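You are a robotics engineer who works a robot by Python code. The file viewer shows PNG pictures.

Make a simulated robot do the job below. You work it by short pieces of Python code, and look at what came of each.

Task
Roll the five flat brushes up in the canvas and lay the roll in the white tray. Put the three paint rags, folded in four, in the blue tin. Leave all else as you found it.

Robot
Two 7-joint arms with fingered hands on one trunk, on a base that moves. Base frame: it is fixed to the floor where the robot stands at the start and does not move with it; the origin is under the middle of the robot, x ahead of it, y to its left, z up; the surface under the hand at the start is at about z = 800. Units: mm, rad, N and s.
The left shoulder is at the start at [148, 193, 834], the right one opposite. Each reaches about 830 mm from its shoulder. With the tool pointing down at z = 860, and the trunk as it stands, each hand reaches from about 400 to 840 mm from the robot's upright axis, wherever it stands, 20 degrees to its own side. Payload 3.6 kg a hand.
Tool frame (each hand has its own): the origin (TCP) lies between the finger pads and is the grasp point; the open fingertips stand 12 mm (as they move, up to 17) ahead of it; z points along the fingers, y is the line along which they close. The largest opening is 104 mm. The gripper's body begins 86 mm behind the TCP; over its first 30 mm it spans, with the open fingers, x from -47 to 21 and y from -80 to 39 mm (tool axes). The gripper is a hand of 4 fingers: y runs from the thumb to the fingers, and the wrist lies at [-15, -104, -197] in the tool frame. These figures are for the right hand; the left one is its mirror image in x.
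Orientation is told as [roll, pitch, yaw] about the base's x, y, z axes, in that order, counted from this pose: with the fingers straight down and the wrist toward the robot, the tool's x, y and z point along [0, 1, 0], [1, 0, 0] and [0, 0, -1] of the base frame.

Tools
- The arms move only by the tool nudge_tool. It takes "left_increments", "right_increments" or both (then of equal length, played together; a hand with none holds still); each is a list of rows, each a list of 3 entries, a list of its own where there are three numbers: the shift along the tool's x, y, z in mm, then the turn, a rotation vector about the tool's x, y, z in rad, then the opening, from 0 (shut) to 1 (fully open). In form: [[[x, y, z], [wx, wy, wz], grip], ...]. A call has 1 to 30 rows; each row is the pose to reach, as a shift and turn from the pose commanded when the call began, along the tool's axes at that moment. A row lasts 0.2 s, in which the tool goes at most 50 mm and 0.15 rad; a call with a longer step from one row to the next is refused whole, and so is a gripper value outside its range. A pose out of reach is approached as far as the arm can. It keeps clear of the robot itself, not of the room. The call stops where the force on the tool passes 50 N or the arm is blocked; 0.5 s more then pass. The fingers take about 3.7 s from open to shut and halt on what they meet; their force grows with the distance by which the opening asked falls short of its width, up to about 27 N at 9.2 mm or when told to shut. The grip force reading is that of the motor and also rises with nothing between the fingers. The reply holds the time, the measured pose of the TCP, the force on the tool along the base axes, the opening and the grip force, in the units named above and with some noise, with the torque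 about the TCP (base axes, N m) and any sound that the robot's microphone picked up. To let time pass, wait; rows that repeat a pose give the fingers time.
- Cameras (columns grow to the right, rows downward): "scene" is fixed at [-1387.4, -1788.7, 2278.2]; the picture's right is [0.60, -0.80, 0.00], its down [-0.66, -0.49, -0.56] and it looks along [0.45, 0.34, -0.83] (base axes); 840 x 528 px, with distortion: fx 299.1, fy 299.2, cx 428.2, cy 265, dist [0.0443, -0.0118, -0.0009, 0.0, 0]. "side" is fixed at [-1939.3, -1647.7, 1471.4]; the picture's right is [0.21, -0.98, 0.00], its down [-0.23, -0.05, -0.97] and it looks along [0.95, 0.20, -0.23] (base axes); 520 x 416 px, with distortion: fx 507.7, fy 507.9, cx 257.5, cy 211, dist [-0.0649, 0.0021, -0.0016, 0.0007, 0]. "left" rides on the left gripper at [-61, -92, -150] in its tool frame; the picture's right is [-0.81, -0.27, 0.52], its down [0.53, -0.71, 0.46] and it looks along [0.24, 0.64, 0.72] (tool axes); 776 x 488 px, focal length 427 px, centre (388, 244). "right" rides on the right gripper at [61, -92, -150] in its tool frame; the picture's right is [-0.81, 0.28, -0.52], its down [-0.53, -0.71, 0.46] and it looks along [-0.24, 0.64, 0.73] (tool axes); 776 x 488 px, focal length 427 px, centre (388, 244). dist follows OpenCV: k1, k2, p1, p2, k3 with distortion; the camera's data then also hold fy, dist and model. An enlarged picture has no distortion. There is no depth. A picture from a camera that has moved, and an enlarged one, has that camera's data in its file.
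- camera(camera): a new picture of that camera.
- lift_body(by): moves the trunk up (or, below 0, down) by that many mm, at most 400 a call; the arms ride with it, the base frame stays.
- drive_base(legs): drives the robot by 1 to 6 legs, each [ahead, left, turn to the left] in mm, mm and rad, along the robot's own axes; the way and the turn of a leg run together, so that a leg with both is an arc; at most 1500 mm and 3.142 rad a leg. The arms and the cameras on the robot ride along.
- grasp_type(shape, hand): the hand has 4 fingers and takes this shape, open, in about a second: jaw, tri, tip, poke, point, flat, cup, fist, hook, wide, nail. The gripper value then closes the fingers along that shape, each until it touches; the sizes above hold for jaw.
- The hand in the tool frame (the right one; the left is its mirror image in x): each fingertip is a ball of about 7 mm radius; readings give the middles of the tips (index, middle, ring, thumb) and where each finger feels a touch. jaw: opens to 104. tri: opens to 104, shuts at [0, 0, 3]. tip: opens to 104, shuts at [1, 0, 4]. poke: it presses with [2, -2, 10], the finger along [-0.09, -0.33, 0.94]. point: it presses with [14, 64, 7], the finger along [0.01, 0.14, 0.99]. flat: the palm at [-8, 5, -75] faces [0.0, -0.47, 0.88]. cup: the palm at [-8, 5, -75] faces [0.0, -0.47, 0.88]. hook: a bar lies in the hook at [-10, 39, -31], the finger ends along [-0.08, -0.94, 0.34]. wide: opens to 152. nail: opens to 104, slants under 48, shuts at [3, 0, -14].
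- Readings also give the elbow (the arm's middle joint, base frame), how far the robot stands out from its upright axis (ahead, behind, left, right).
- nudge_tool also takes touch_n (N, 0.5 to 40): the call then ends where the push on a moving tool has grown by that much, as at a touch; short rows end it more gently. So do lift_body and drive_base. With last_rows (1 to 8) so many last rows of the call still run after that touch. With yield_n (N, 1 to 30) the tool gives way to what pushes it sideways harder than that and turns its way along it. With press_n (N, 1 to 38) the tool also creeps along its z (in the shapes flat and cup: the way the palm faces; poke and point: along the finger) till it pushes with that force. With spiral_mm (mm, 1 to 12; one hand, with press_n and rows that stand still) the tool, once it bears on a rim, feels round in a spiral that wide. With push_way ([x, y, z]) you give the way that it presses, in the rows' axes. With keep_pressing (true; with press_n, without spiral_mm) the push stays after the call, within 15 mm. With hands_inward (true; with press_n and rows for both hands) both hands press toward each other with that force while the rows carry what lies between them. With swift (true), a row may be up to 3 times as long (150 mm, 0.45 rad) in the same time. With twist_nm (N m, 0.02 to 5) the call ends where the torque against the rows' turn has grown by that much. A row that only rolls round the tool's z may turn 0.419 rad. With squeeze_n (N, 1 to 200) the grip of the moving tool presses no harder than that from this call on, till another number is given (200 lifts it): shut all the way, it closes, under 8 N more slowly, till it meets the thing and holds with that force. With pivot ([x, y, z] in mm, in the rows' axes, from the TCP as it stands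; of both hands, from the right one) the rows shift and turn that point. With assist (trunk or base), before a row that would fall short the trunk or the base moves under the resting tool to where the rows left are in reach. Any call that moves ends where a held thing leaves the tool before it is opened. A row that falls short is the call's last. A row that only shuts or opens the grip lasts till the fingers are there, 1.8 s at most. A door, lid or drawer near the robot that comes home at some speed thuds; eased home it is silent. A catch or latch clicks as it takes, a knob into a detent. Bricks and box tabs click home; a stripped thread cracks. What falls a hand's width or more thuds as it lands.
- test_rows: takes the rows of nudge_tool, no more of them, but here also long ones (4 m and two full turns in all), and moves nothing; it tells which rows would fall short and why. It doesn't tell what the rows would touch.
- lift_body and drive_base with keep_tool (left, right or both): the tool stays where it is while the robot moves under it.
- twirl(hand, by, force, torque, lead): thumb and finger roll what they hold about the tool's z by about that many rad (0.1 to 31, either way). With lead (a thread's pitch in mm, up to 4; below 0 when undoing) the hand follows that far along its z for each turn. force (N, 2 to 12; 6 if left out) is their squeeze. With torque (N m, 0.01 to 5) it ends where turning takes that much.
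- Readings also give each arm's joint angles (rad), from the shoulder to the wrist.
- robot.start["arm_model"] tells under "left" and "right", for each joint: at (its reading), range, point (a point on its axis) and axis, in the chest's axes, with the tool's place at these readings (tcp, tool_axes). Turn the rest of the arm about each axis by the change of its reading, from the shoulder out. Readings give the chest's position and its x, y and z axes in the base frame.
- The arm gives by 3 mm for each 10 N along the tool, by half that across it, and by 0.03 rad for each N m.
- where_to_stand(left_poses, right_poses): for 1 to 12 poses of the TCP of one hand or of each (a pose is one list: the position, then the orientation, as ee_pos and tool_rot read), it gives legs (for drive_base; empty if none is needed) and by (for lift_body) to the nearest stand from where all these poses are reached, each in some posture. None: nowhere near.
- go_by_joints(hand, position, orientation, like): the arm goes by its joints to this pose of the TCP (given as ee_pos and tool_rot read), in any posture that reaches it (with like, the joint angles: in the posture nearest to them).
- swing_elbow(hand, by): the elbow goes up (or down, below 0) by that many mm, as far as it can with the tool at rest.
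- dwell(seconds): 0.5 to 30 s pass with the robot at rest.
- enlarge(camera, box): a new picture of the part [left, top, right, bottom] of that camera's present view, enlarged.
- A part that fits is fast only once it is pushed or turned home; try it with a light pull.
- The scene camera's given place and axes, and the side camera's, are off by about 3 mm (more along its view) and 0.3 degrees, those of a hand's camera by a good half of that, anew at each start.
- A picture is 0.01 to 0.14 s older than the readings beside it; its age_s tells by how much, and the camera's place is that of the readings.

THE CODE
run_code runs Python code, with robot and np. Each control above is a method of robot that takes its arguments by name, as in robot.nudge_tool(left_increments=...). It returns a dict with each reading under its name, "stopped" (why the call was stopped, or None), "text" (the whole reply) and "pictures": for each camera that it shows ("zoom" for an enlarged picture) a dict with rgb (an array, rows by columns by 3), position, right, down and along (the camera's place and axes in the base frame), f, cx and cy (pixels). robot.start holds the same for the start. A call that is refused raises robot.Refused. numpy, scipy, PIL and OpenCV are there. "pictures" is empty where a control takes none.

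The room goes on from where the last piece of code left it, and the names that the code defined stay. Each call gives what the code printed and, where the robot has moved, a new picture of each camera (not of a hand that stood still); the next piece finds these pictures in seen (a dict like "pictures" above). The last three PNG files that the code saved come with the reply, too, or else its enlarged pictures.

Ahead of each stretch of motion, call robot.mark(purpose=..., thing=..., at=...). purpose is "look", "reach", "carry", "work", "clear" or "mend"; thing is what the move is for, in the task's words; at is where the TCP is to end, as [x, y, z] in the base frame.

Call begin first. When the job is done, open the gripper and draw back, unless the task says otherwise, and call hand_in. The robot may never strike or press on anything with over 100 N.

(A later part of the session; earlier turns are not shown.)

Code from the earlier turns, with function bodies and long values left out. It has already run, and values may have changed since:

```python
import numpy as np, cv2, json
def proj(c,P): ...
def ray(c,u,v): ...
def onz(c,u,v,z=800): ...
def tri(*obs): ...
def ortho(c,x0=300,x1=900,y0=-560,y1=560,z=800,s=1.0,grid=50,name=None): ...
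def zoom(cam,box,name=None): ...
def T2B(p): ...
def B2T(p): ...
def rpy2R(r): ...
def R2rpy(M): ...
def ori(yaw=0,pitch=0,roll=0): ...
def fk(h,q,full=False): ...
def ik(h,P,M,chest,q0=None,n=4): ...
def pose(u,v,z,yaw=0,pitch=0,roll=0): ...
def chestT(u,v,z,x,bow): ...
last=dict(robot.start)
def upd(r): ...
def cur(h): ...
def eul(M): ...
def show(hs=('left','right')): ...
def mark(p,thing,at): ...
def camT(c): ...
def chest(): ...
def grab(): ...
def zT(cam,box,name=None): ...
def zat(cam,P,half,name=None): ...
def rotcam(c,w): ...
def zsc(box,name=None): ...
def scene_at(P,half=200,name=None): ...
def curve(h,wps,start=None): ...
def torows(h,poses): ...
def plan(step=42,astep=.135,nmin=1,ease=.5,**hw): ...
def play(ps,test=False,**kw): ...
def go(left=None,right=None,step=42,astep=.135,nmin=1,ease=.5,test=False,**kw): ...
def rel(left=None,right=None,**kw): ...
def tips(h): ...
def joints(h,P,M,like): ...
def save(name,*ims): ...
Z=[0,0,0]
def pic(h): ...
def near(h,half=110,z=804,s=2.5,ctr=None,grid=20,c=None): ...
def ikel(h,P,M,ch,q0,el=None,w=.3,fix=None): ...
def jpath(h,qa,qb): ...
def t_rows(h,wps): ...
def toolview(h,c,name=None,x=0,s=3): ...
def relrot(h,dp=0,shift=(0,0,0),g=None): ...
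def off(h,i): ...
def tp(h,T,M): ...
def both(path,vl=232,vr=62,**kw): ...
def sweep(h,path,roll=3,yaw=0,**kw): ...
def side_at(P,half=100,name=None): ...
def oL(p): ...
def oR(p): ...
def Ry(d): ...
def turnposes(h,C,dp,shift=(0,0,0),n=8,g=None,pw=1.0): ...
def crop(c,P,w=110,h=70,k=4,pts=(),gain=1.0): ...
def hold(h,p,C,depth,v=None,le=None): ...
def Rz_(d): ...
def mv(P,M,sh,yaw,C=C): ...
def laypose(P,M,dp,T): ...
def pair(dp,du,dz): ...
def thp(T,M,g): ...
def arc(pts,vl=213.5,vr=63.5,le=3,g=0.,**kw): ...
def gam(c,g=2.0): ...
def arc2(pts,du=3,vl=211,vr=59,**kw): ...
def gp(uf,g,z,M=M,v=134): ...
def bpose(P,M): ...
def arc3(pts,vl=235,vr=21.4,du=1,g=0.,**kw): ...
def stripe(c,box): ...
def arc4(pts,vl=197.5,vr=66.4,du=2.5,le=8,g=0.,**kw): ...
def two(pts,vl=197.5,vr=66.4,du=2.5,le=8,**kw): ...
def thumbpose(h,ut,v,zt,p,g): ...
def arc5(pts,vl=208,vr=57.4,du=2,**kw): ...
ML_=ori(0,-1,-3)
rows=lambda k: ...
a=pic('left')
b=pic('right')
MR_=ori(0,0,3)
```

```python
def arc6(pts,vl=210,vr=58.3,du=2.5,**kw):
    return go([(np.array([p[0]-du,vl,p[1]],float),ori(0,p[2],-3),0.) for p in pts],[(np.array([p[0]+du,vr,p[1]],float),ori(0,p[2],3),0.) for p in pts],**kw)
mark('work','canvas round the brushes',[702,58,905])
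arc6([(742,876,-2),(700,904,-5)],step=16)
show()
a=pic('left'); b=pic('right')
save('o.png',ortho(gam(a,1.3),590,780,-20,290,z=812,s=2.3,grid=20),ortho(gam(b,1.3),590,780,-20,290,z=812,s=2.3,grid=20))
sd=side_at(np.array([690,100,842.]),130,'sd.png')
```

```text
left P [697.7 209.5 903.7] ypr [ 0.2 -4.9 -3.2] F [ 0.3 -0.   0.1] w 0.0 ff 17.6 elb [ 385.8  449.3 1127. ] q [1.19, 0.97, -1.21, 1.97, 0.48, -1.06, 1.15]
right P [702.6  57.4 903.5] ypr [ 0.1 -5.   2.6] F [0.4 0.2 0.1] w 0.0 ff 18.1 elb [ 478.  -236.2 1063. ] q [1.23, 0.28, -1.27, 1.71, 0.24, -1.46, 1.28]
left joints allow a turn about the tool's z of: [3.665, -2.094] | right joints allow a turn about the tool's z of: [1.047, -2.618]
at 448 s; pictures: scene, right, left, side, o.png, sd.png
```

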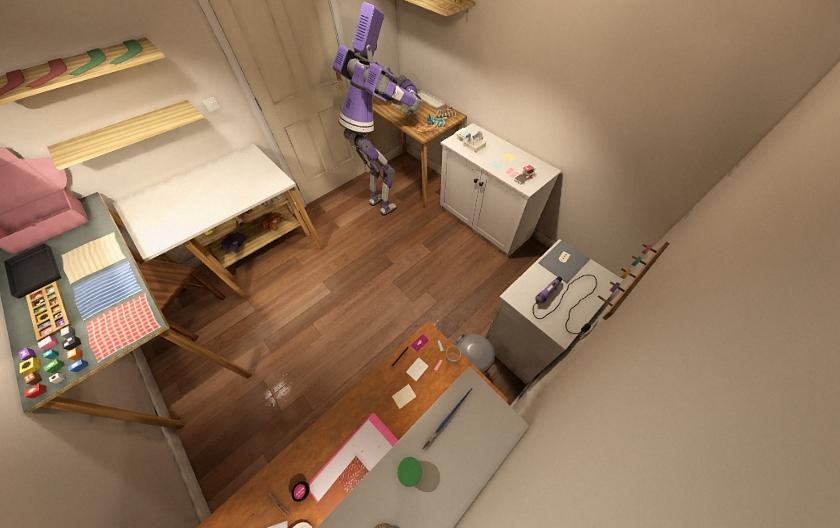

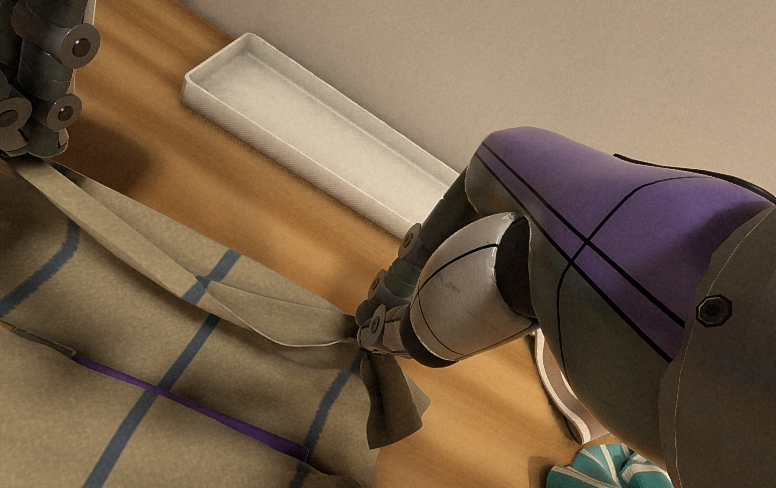

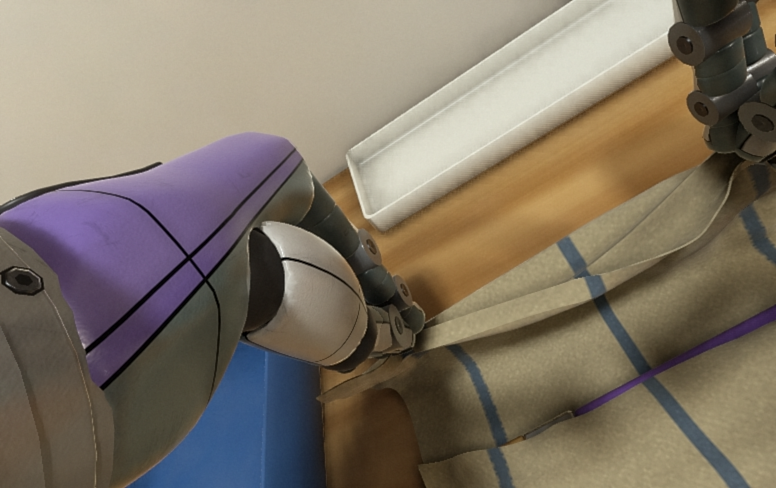

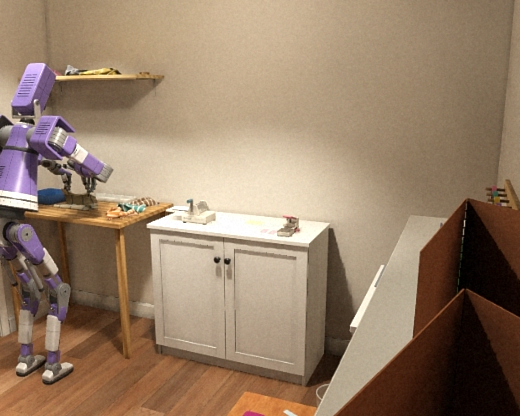

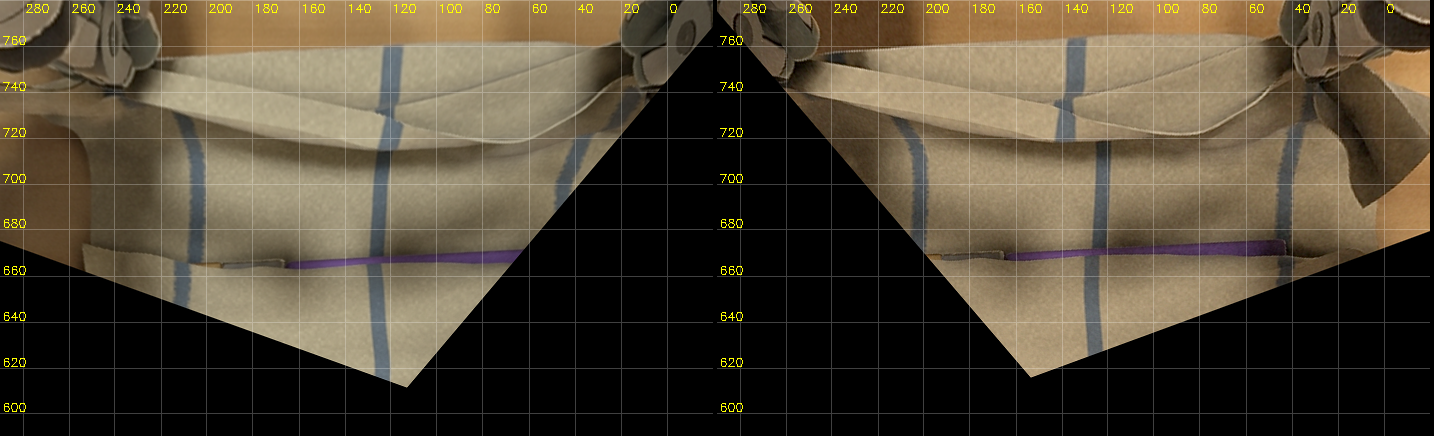

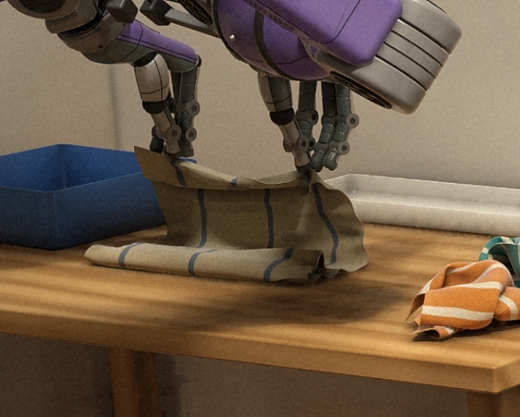

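```python
mark('work','canvas round the brushes',[672,58,941])
arc6([(690,928,-6),(670,941,-8)],step=14)
a=pic('left'); b=pic('right')
save('o.png',ortho(gam(a,1.3),570,760,-20,290,z=812,s=2.3,grid=20),ortho(gam(b,1.3),570,760,-20,290,z=812,s=2.3,grid=20))
sd=side_at(np.array([670,100,852.]),130,'sd.png')
show()
```

```text
left P [667.5 209.9 941.6] ypr [-0.2 -7.8 -2.8] F [ 0.1 -0.4  0.1] w 0.0 ff 18.2 elb [ 367.1  468.3 1142. ] q [1.18, 1.07, -1.17, 2.17, 0.46, -1.14, 1.21]
right P [672.   58.8 941.5] ypr [-0.  -7.8  3.2] F [ 0.3 -0.   0. ] w 0.0 ff 17.8 elb [ 479.4 -244.1 1067. ] q [1.25, 0.3, -1.27, 1.91, 0.21, -1.61, 1.33]
left joints allow a turn about the tool's z of: [3.84, -1.92] | right joints allow a turn about the tool's z of: [1.745, -4.014]
at 450 s; pictures: scene, right, left, side, o.png, sd.png
```

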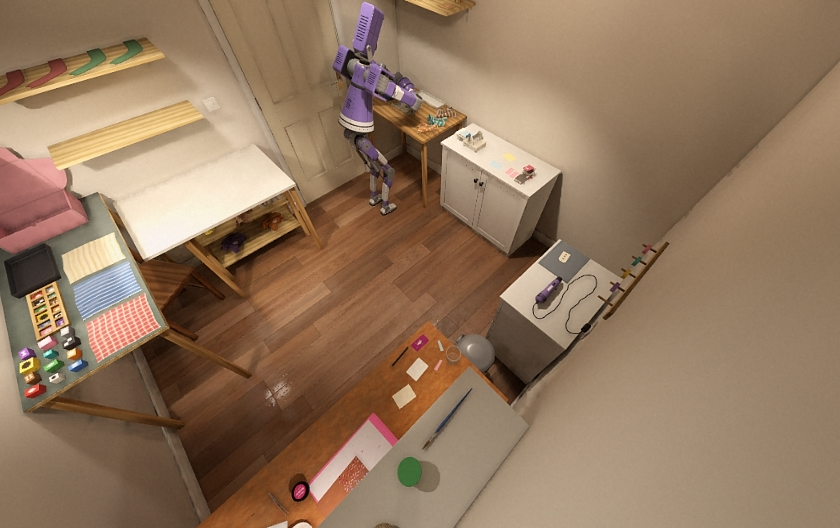

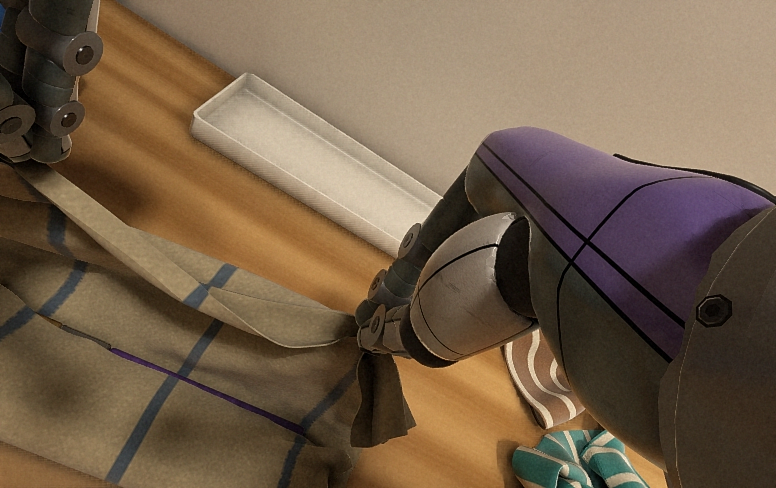

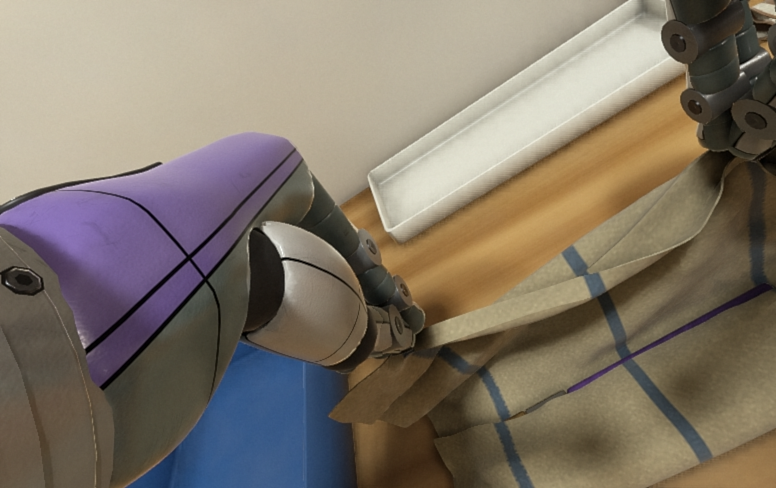

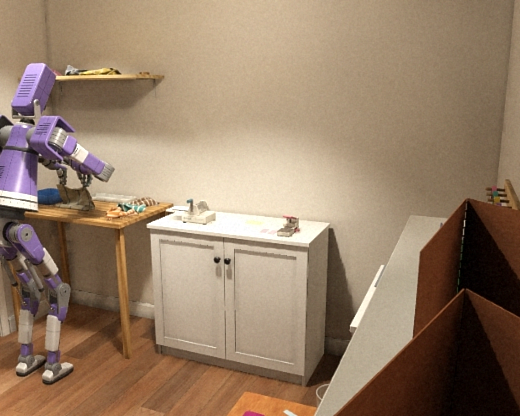

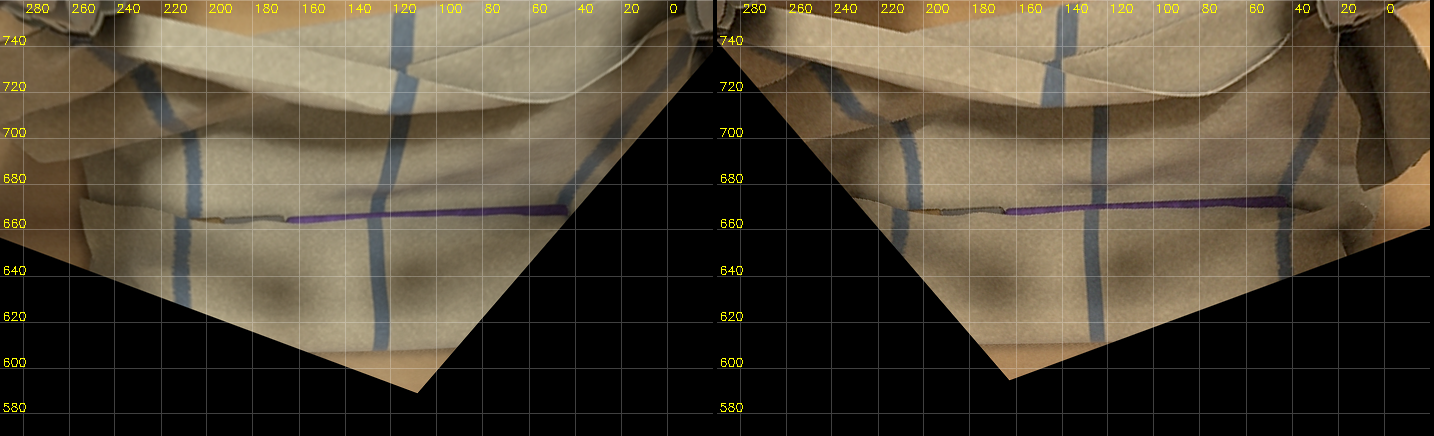

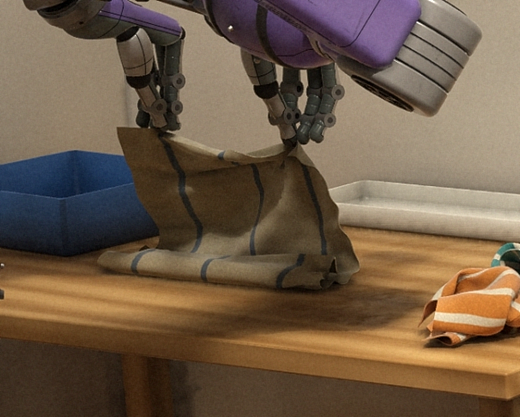

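```python
import inspect
show(['left','right'])
side_at((640,130,850),45,'sd.png')
scene_at((640,130,830),45,'sc.png')
save('h.png', pic('left')['rgb'], pic('right')['rgb'])
```

```text
left P [667.5 209.9 941.6] ypr [-0.2 -7.8 -2.8] F [ 0.1 -0.4  0.1] w 0.0 ff 18.2 elb [ 367.1  468.3 1142. ] q [1.18, 1.07, -1.17, 2.17, 0.46, -1.14, 1.21]
right P [672.   58.8 941.5] ypr [-0.  -7.8  3.2] F [ 0.3 -0.   0. ] w 0.0 ff 17.8 elb [ 479.4 -244.1 1067. ] q [1.25, 0.3, -1.27, 1.91, 0.21, -1.61, 1.33]
left joints allow a turn about the tool's z of: [3.84, -1.92] | right joints allow a turn about the tool's z of: [1.745, -4.014]
at 450 s; pictures: sd.png, sc.png, h.png
```

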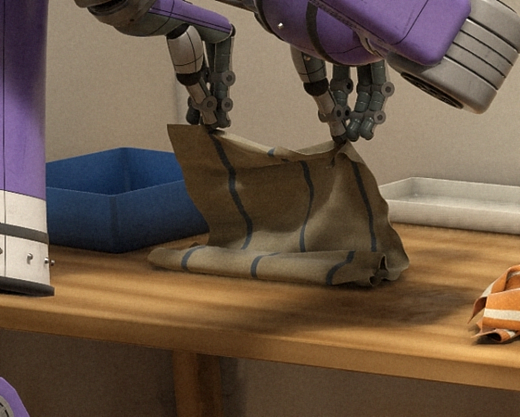

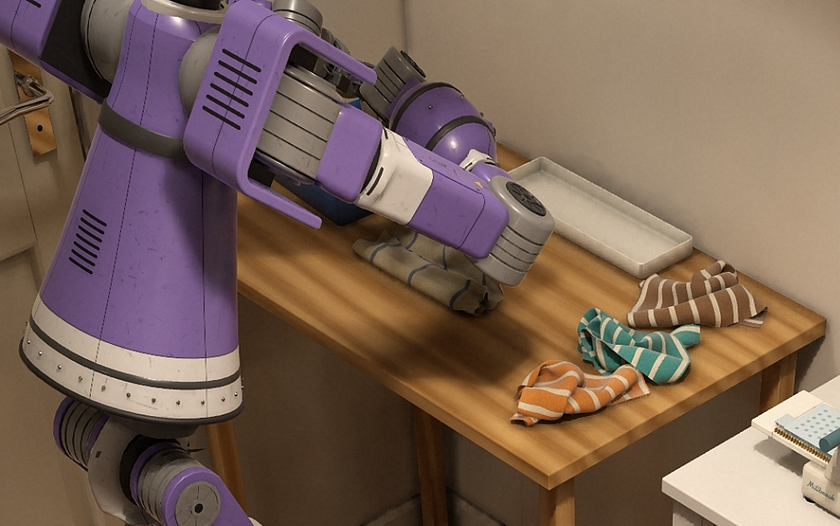

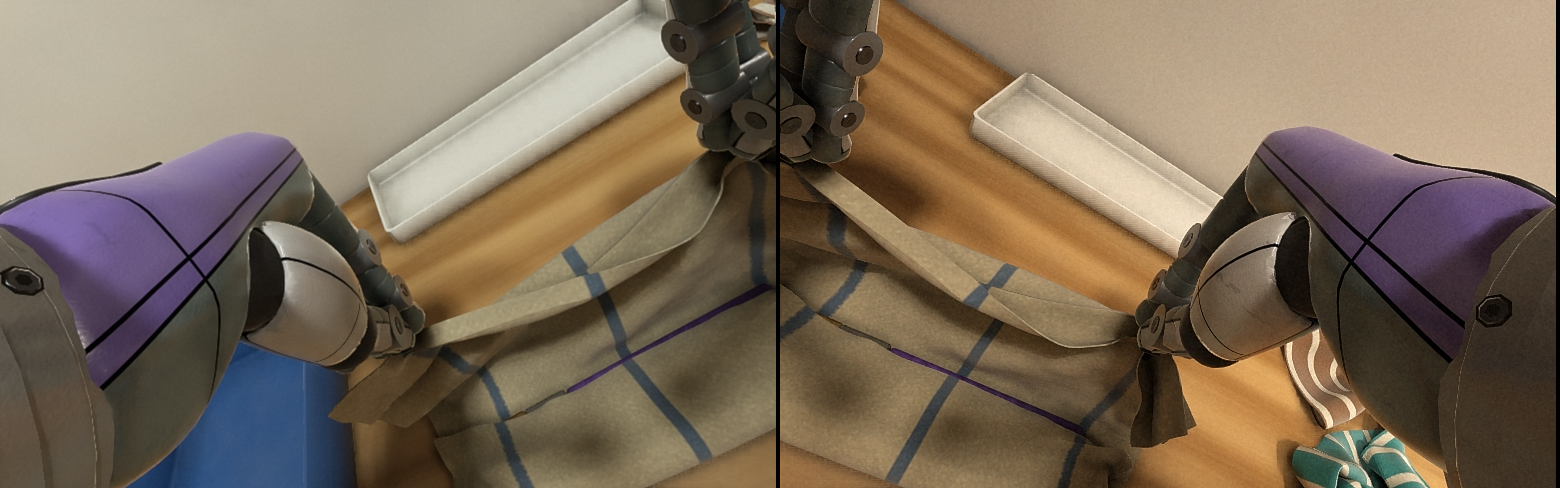

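```python
def inv(r,th,pitch,c=(670,824)):
    t=np.radians(th); return (c[0]-r*np.sin(t), c[1]+r*np.cos(t), pitch)
ths=[(15,-12),(32,-18),(50,-23),(68,-27),(84,-30)]
L=[];R=[]
for i,(th,p) in enumerate(ths):
    rl=118+min(1,(i+1)/2)*10
    a=inv(rl,th,p); b=inv(115,th,p)
    L.append((np.array([a[0],210,a[1]]),ori(0,p,-3),0.)); R.append((np.array([b[0],58.5,b[1]]),ori(0,p,3),0.))
print([np.round(x[0]) for x in L],[np.round(x[0]) for x in R])
r=go(L,R,step=18,test=True)
print(r['text'] if isinstance(r,dict) else r)
```

```text
[array([638., 210., 943.]), array([602., 210., 933.]), array([572., 210., 906.]), array([551., 210., 872.]), array([543., 210., 837.])] [array([640.,  58., 935.]), array([609.,  58., 922.]), array([582.,  58., 898.]), array([563.,  58., 867.]), array([556.,  58., 836.])]
14 rows: every row is in reach
left fingertips at the last pose, as now bent (base frame): [[575.0, 102.0, 835.0], [576.0, 119.0, 832.0], [578.0, 137.0, 834.0], [573.0, 111.0, 833.0]]
right fingertips at the last pose, as now bent (base frame): [[562.0, -37.0, 833.0], [559.0, -52.0, 832.0], [553.0, -69.0, 833.0], [555.0, -41.0, 829.0]]
every row is in reach
left fingertips at the last pose, as now bent (base frame): [[575.0, 102.0, 835.0], [576.0, 119.0, 832.0], [578.0, 137.0, 834.0], [573.0, 111.0, 833.0]]
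right fingertips at the last pose, as now bent (base frame): [[562.0, -37.0, 833.0], [559.0, -52.0, 832.0], [553.0, -69.0, 833.0], [555.0, -41.0, 829.0]]
at 450 s; pictures: scene, side
```

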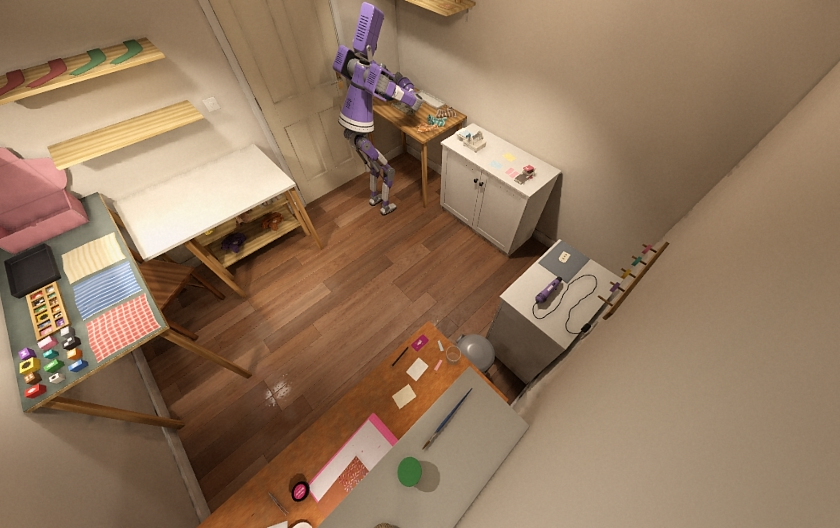

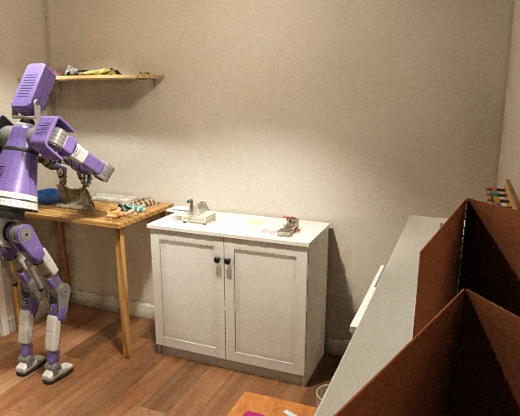

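```python
mark('work','canvas',(550,134,836))
r=go(L,R,step=18)
show(['left','right'])
side_at((620,130,830),38,'sd.png')
scene_at((620,130,830),36,'sc.png')
save('h.png', pic('left')['rgb'], pic('right')['rgb'])
```

```text
left P [542.6 209.5 836.1] ypr [ -0.  -30.1  -3.1] F [ 0.1 -0.1  0.1] w 0.0 ff 18.2 elb [ 274.4  474.8 1094. ] q [0.58, 1.12, -1.4, 2.21, -0.87, -1.14, 1.91]
right P [556.5  58.9 835.1] ypr [ -0.  -30.    2.9] F [ 2.  -0.3  0.3] w 0.0 ff 18.0 elb [ 404.2 -249.7  997. ] q [0.96, 0.32, -1.77, 1.93, -0.62, -1.67, 1.73]
left joints allow a turn about the tool's z of: [1.745, -2.094] | right joints allow a turn about the tool's z of: [1.396, -2.269]
at 453 s; pictures: scene, right, left, side, sd.png, sc.png, h.png
```

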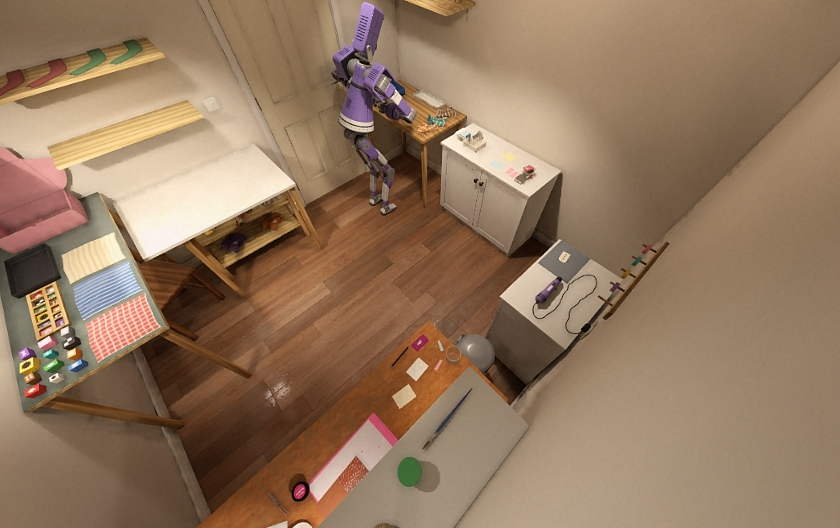

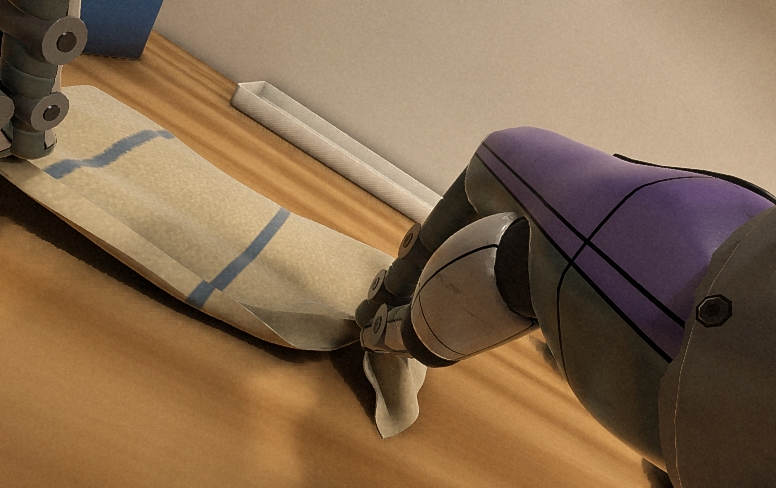

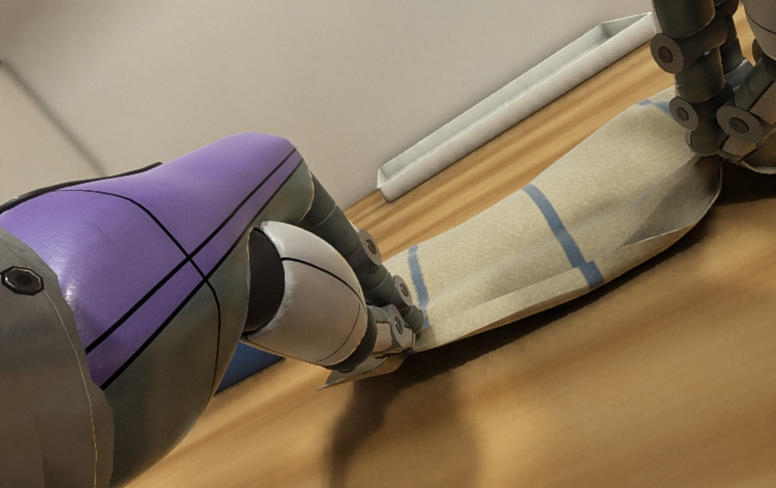

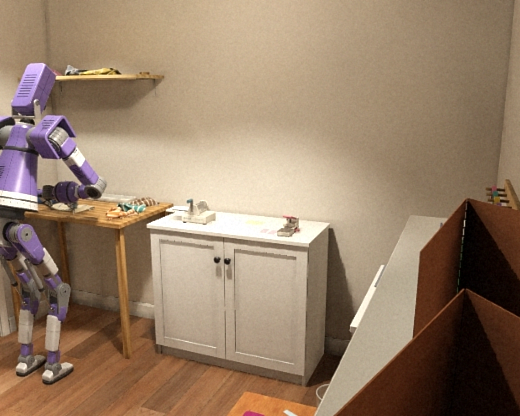

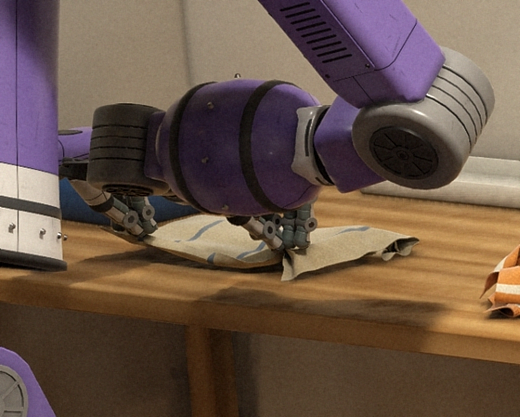

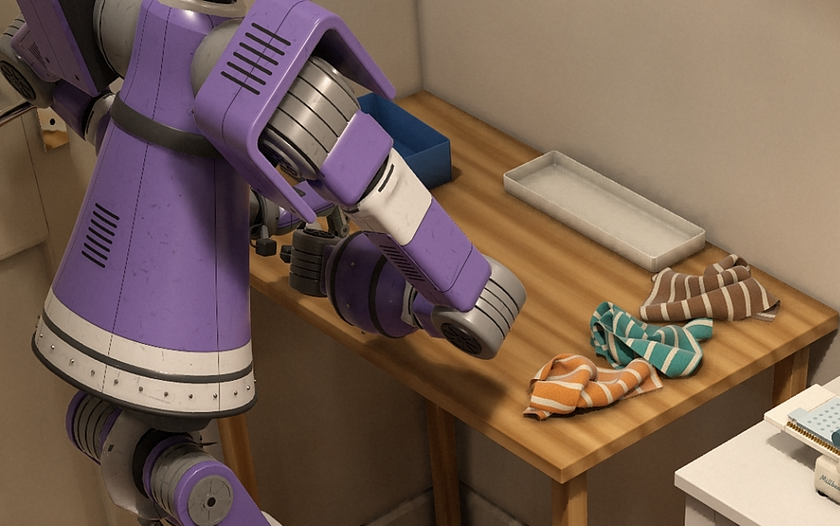

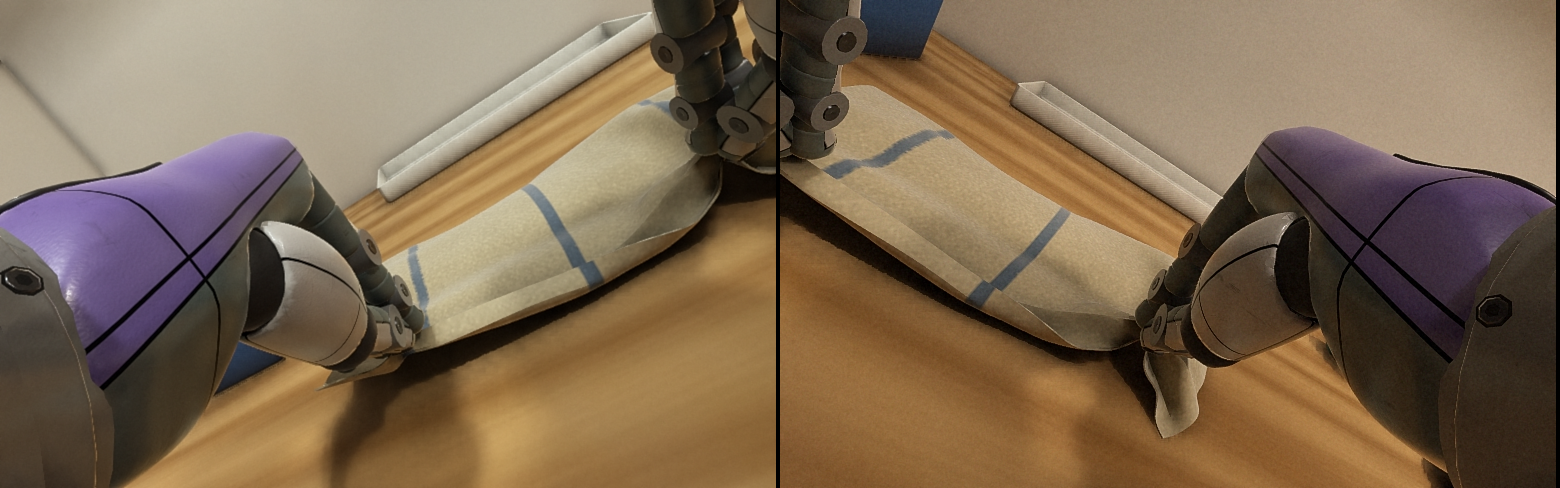

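```python
mark('work','canvas',(550,134,817))
r=go([(np.array([543,210,817.]),ori(0,-16,-3),0.)],[(np.array([556,58.5,817.]),ori(0,-16,3),0.)],step=10,astep=.09)
mark('clear','canvas',(590,130,900))
r=go([(np.array([543,210,819.]),ori(0,-14,-3),0.18),(np.array([545,212,835.]),ori(0,-10,-3),0.25),(np.array([570,225,875.]),ori(0,0,-3),0.4),(np.array([610,236,905.]),ori(1,10,-2),0.5)],
     [(np.array([556,58.5,819.]),ori(0,-14,3),0.18),(np.array([558,56,835.]),ori(0,-10,3),0.25),(np.array([578,38,875.]),ori(0,0,3),0.4),(np.array([612,21,905.]),ori(1,10,2),0.5)],step=20,astep=.1)
show(['left','right'])
side_at((620,100,820),26,'sd.png')
scene_at((620,130,830),30,'sc.png')
save('h.png', pic('left')['rgb'], pic('right')['rgb'])
```

```text
left P [610.2 236.4 904.8] ypr [ 1.1 10.1 -2.2] F [ 0.5 -0.5  0.1] w 48.9 ff 0.0 elb [ 358.2  477.9 1157. ] q [1.23, 1.13, -1.24, 2.14, 0.78, -1.2, 1.1]
right P [611.8  20.6 904.7] ypr [ 0.8 10.1  1.7] F [-0.3 -0.2  0. ] w 49.1 ff 0.0 elb [ 466.9 -275.9 1065. ] q [1.22, 0.41, -1.24, 1.97, 0.52, -1.67, 1.3]
left joints allow a turn about the tool's z of: [3.665, -2.094] | right joints allow a turn about the tool's z of: [1.745, -3.84]
at 457 s; pictures: scene, right, left, side, sd.png, sc.png, h.png
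```

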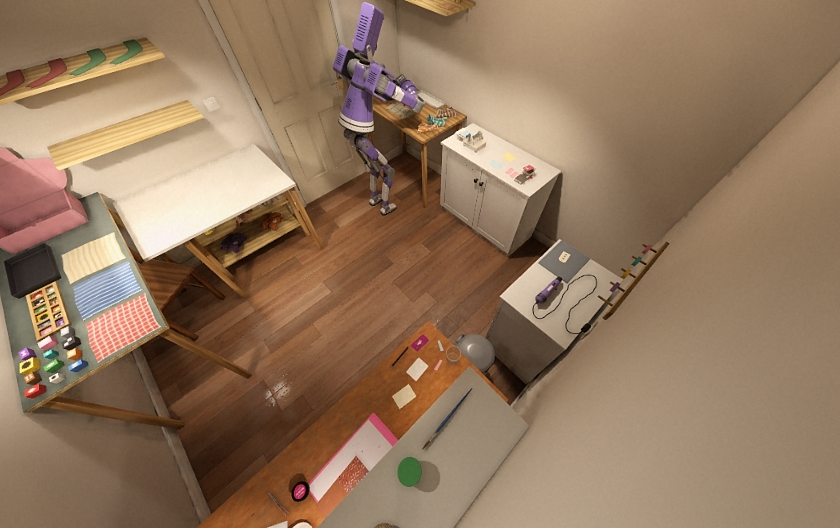

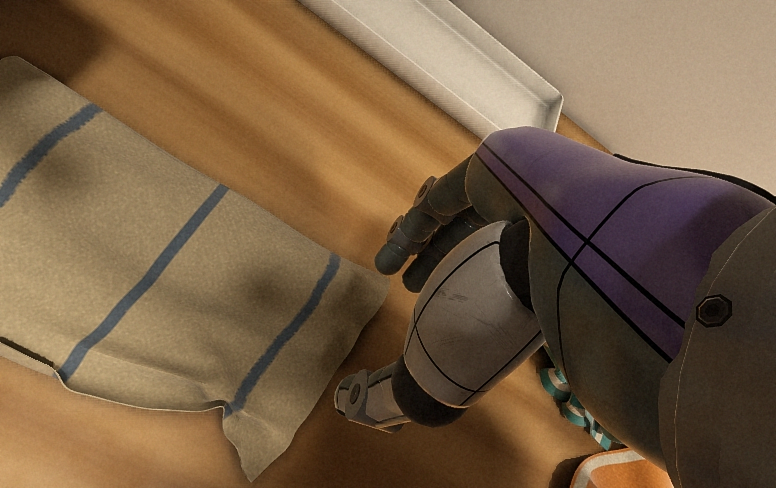

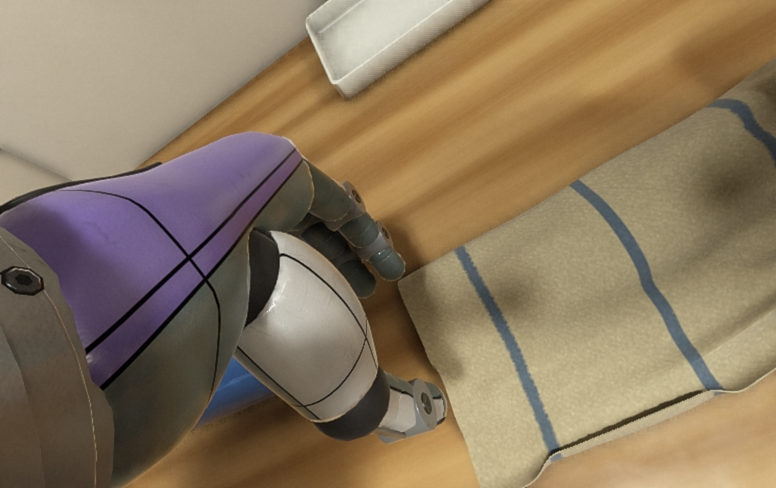

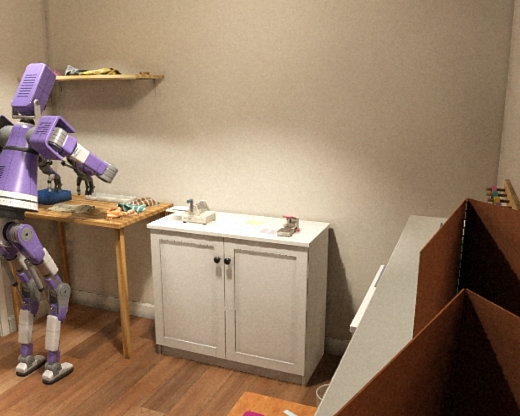

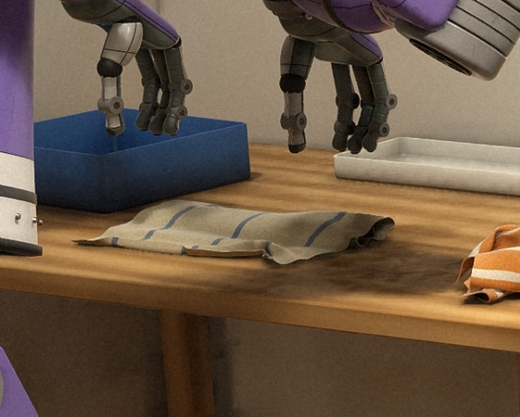

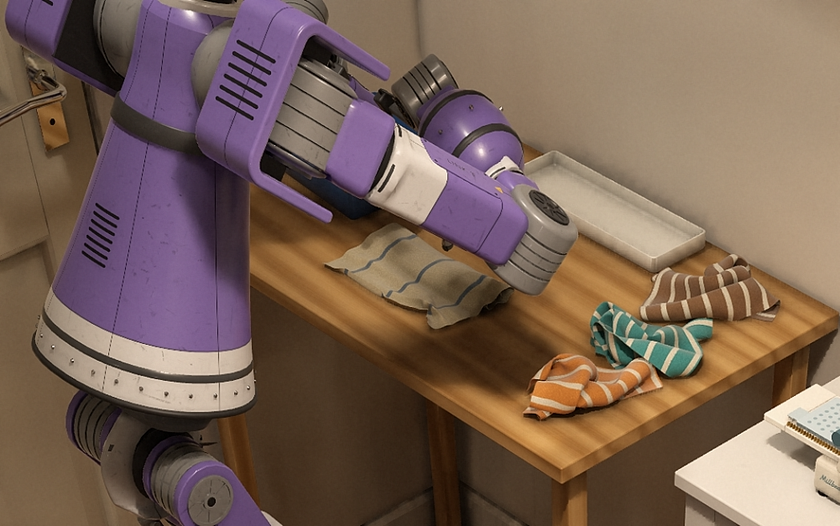

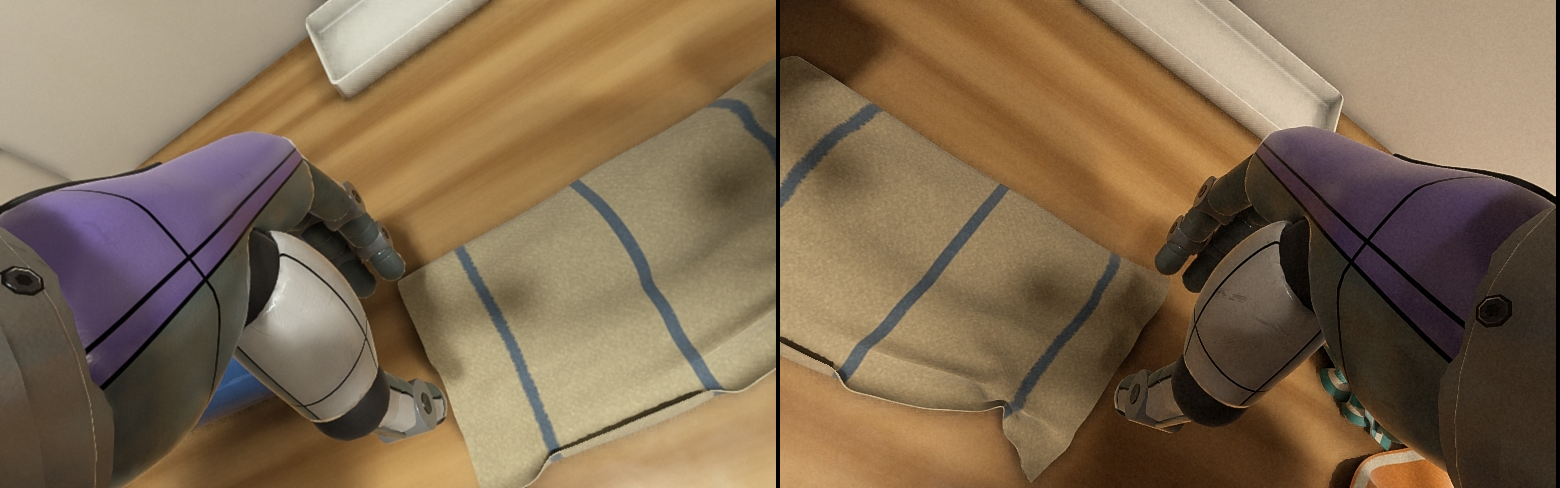

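```python
cl=pic('left'); cr=pic('right')
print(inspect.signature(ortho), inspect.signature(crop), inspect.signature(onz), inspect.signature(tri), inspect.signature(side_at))
save('o.png', ortho(cl,500,720,-20,290,z=815,s=2.5,grid=20), ortho(cr,500,720,-20,290,z=815,s=2.5,grid=20))
cs=side_at((640,10,812),9,'sd.png')
```

```text
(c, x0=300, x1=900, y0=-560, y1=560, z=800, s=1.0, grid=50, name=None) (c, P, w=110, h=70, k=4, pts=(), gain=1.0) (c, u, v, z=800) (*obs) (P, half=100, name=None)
at 457 s; pictures: o.png, sd.png
```

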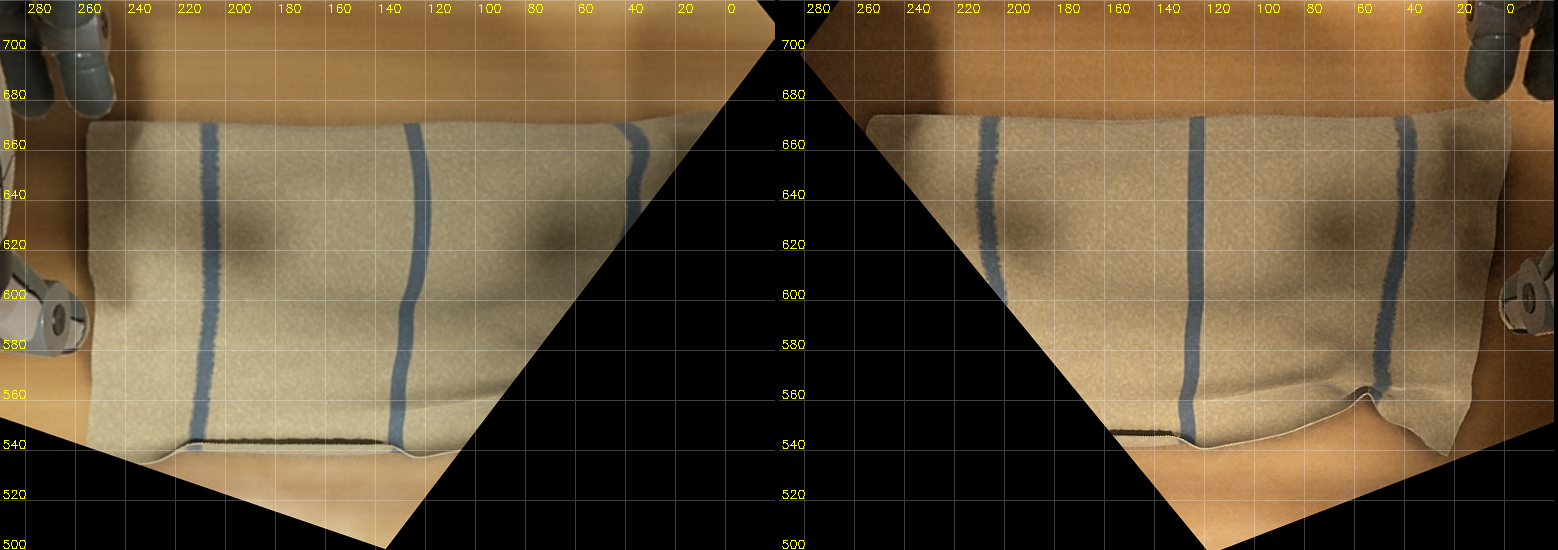

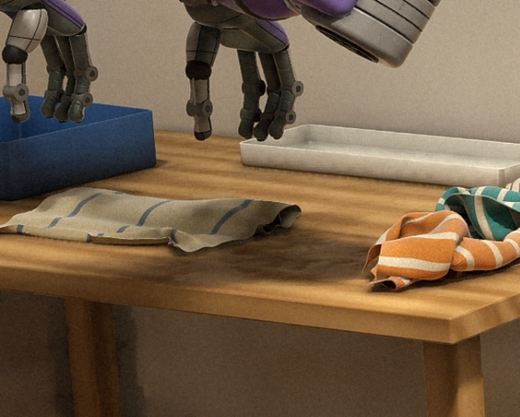

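```python
mark('reach','canvas roll',(642,129,815))
r=go([(np.array([636,236,865.]),ori(2,3,-2),0.70),(np.array([641,236,838.]),ori(2,0,-2),0.70),(np.array([641,236,814.5]),ori(2,0,-2),0.70)],
     [(np.array([639,21.5,865.]),ori(2,3,2),0.72),(np.array([644,21.5,838.]),ori(2,0,2),0.72),(np.array([644,21.5,814.5]),ori(2,0,2),0.72)],step=16,astep=.1,squeeze_n=22)
show(['left','right'])
print(tips('left').round(1),tips('right').round(1))
side_at((640,100,820),26,'sd.png')
save('h.png', pic('left')['rgb'], pic('right')['rgb'])
```

```text
left P [640.9 236.4 814.3] ypr [ 1.7  0.2 -1.8] F [-0.1 -0.2  0.3] w 73.4 ff 0.0 elb [ 354.8  457.9 1109. ] q [1.02, 1.02, -1.28, 1.93, 0.35, -0.96, 1.25]
right P [644.3  21.8 814.4] ypr [2.1 0.2 2.4] F [ 0.4 -0.3  0.1] w 74.8 ff 0.0 elb [ 441.4 -275.4 1036. ] q [1.1, 0.41, -1.37, 1.76, 0.2, -1.34, 1.35]
left joints allow a turn about the tool's z of: [0.698, -2.269] | right joints allow a turn about the tool's z of: [2.443, -1.047]
[[684.  231.6 810.5]
 [684.3 248.4 808.8]
 [683.9 265.8 812.6]
 [596.1 235.2 810.7]] [[687.6  29.3 810.5]
 [689.9  12.8 810.2]
 [690.5  -4.1 812.2]
 [599.3  20.6 811. ]]
at 459 s; pictures: scene, right, left, side, sd.png, h.png
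```

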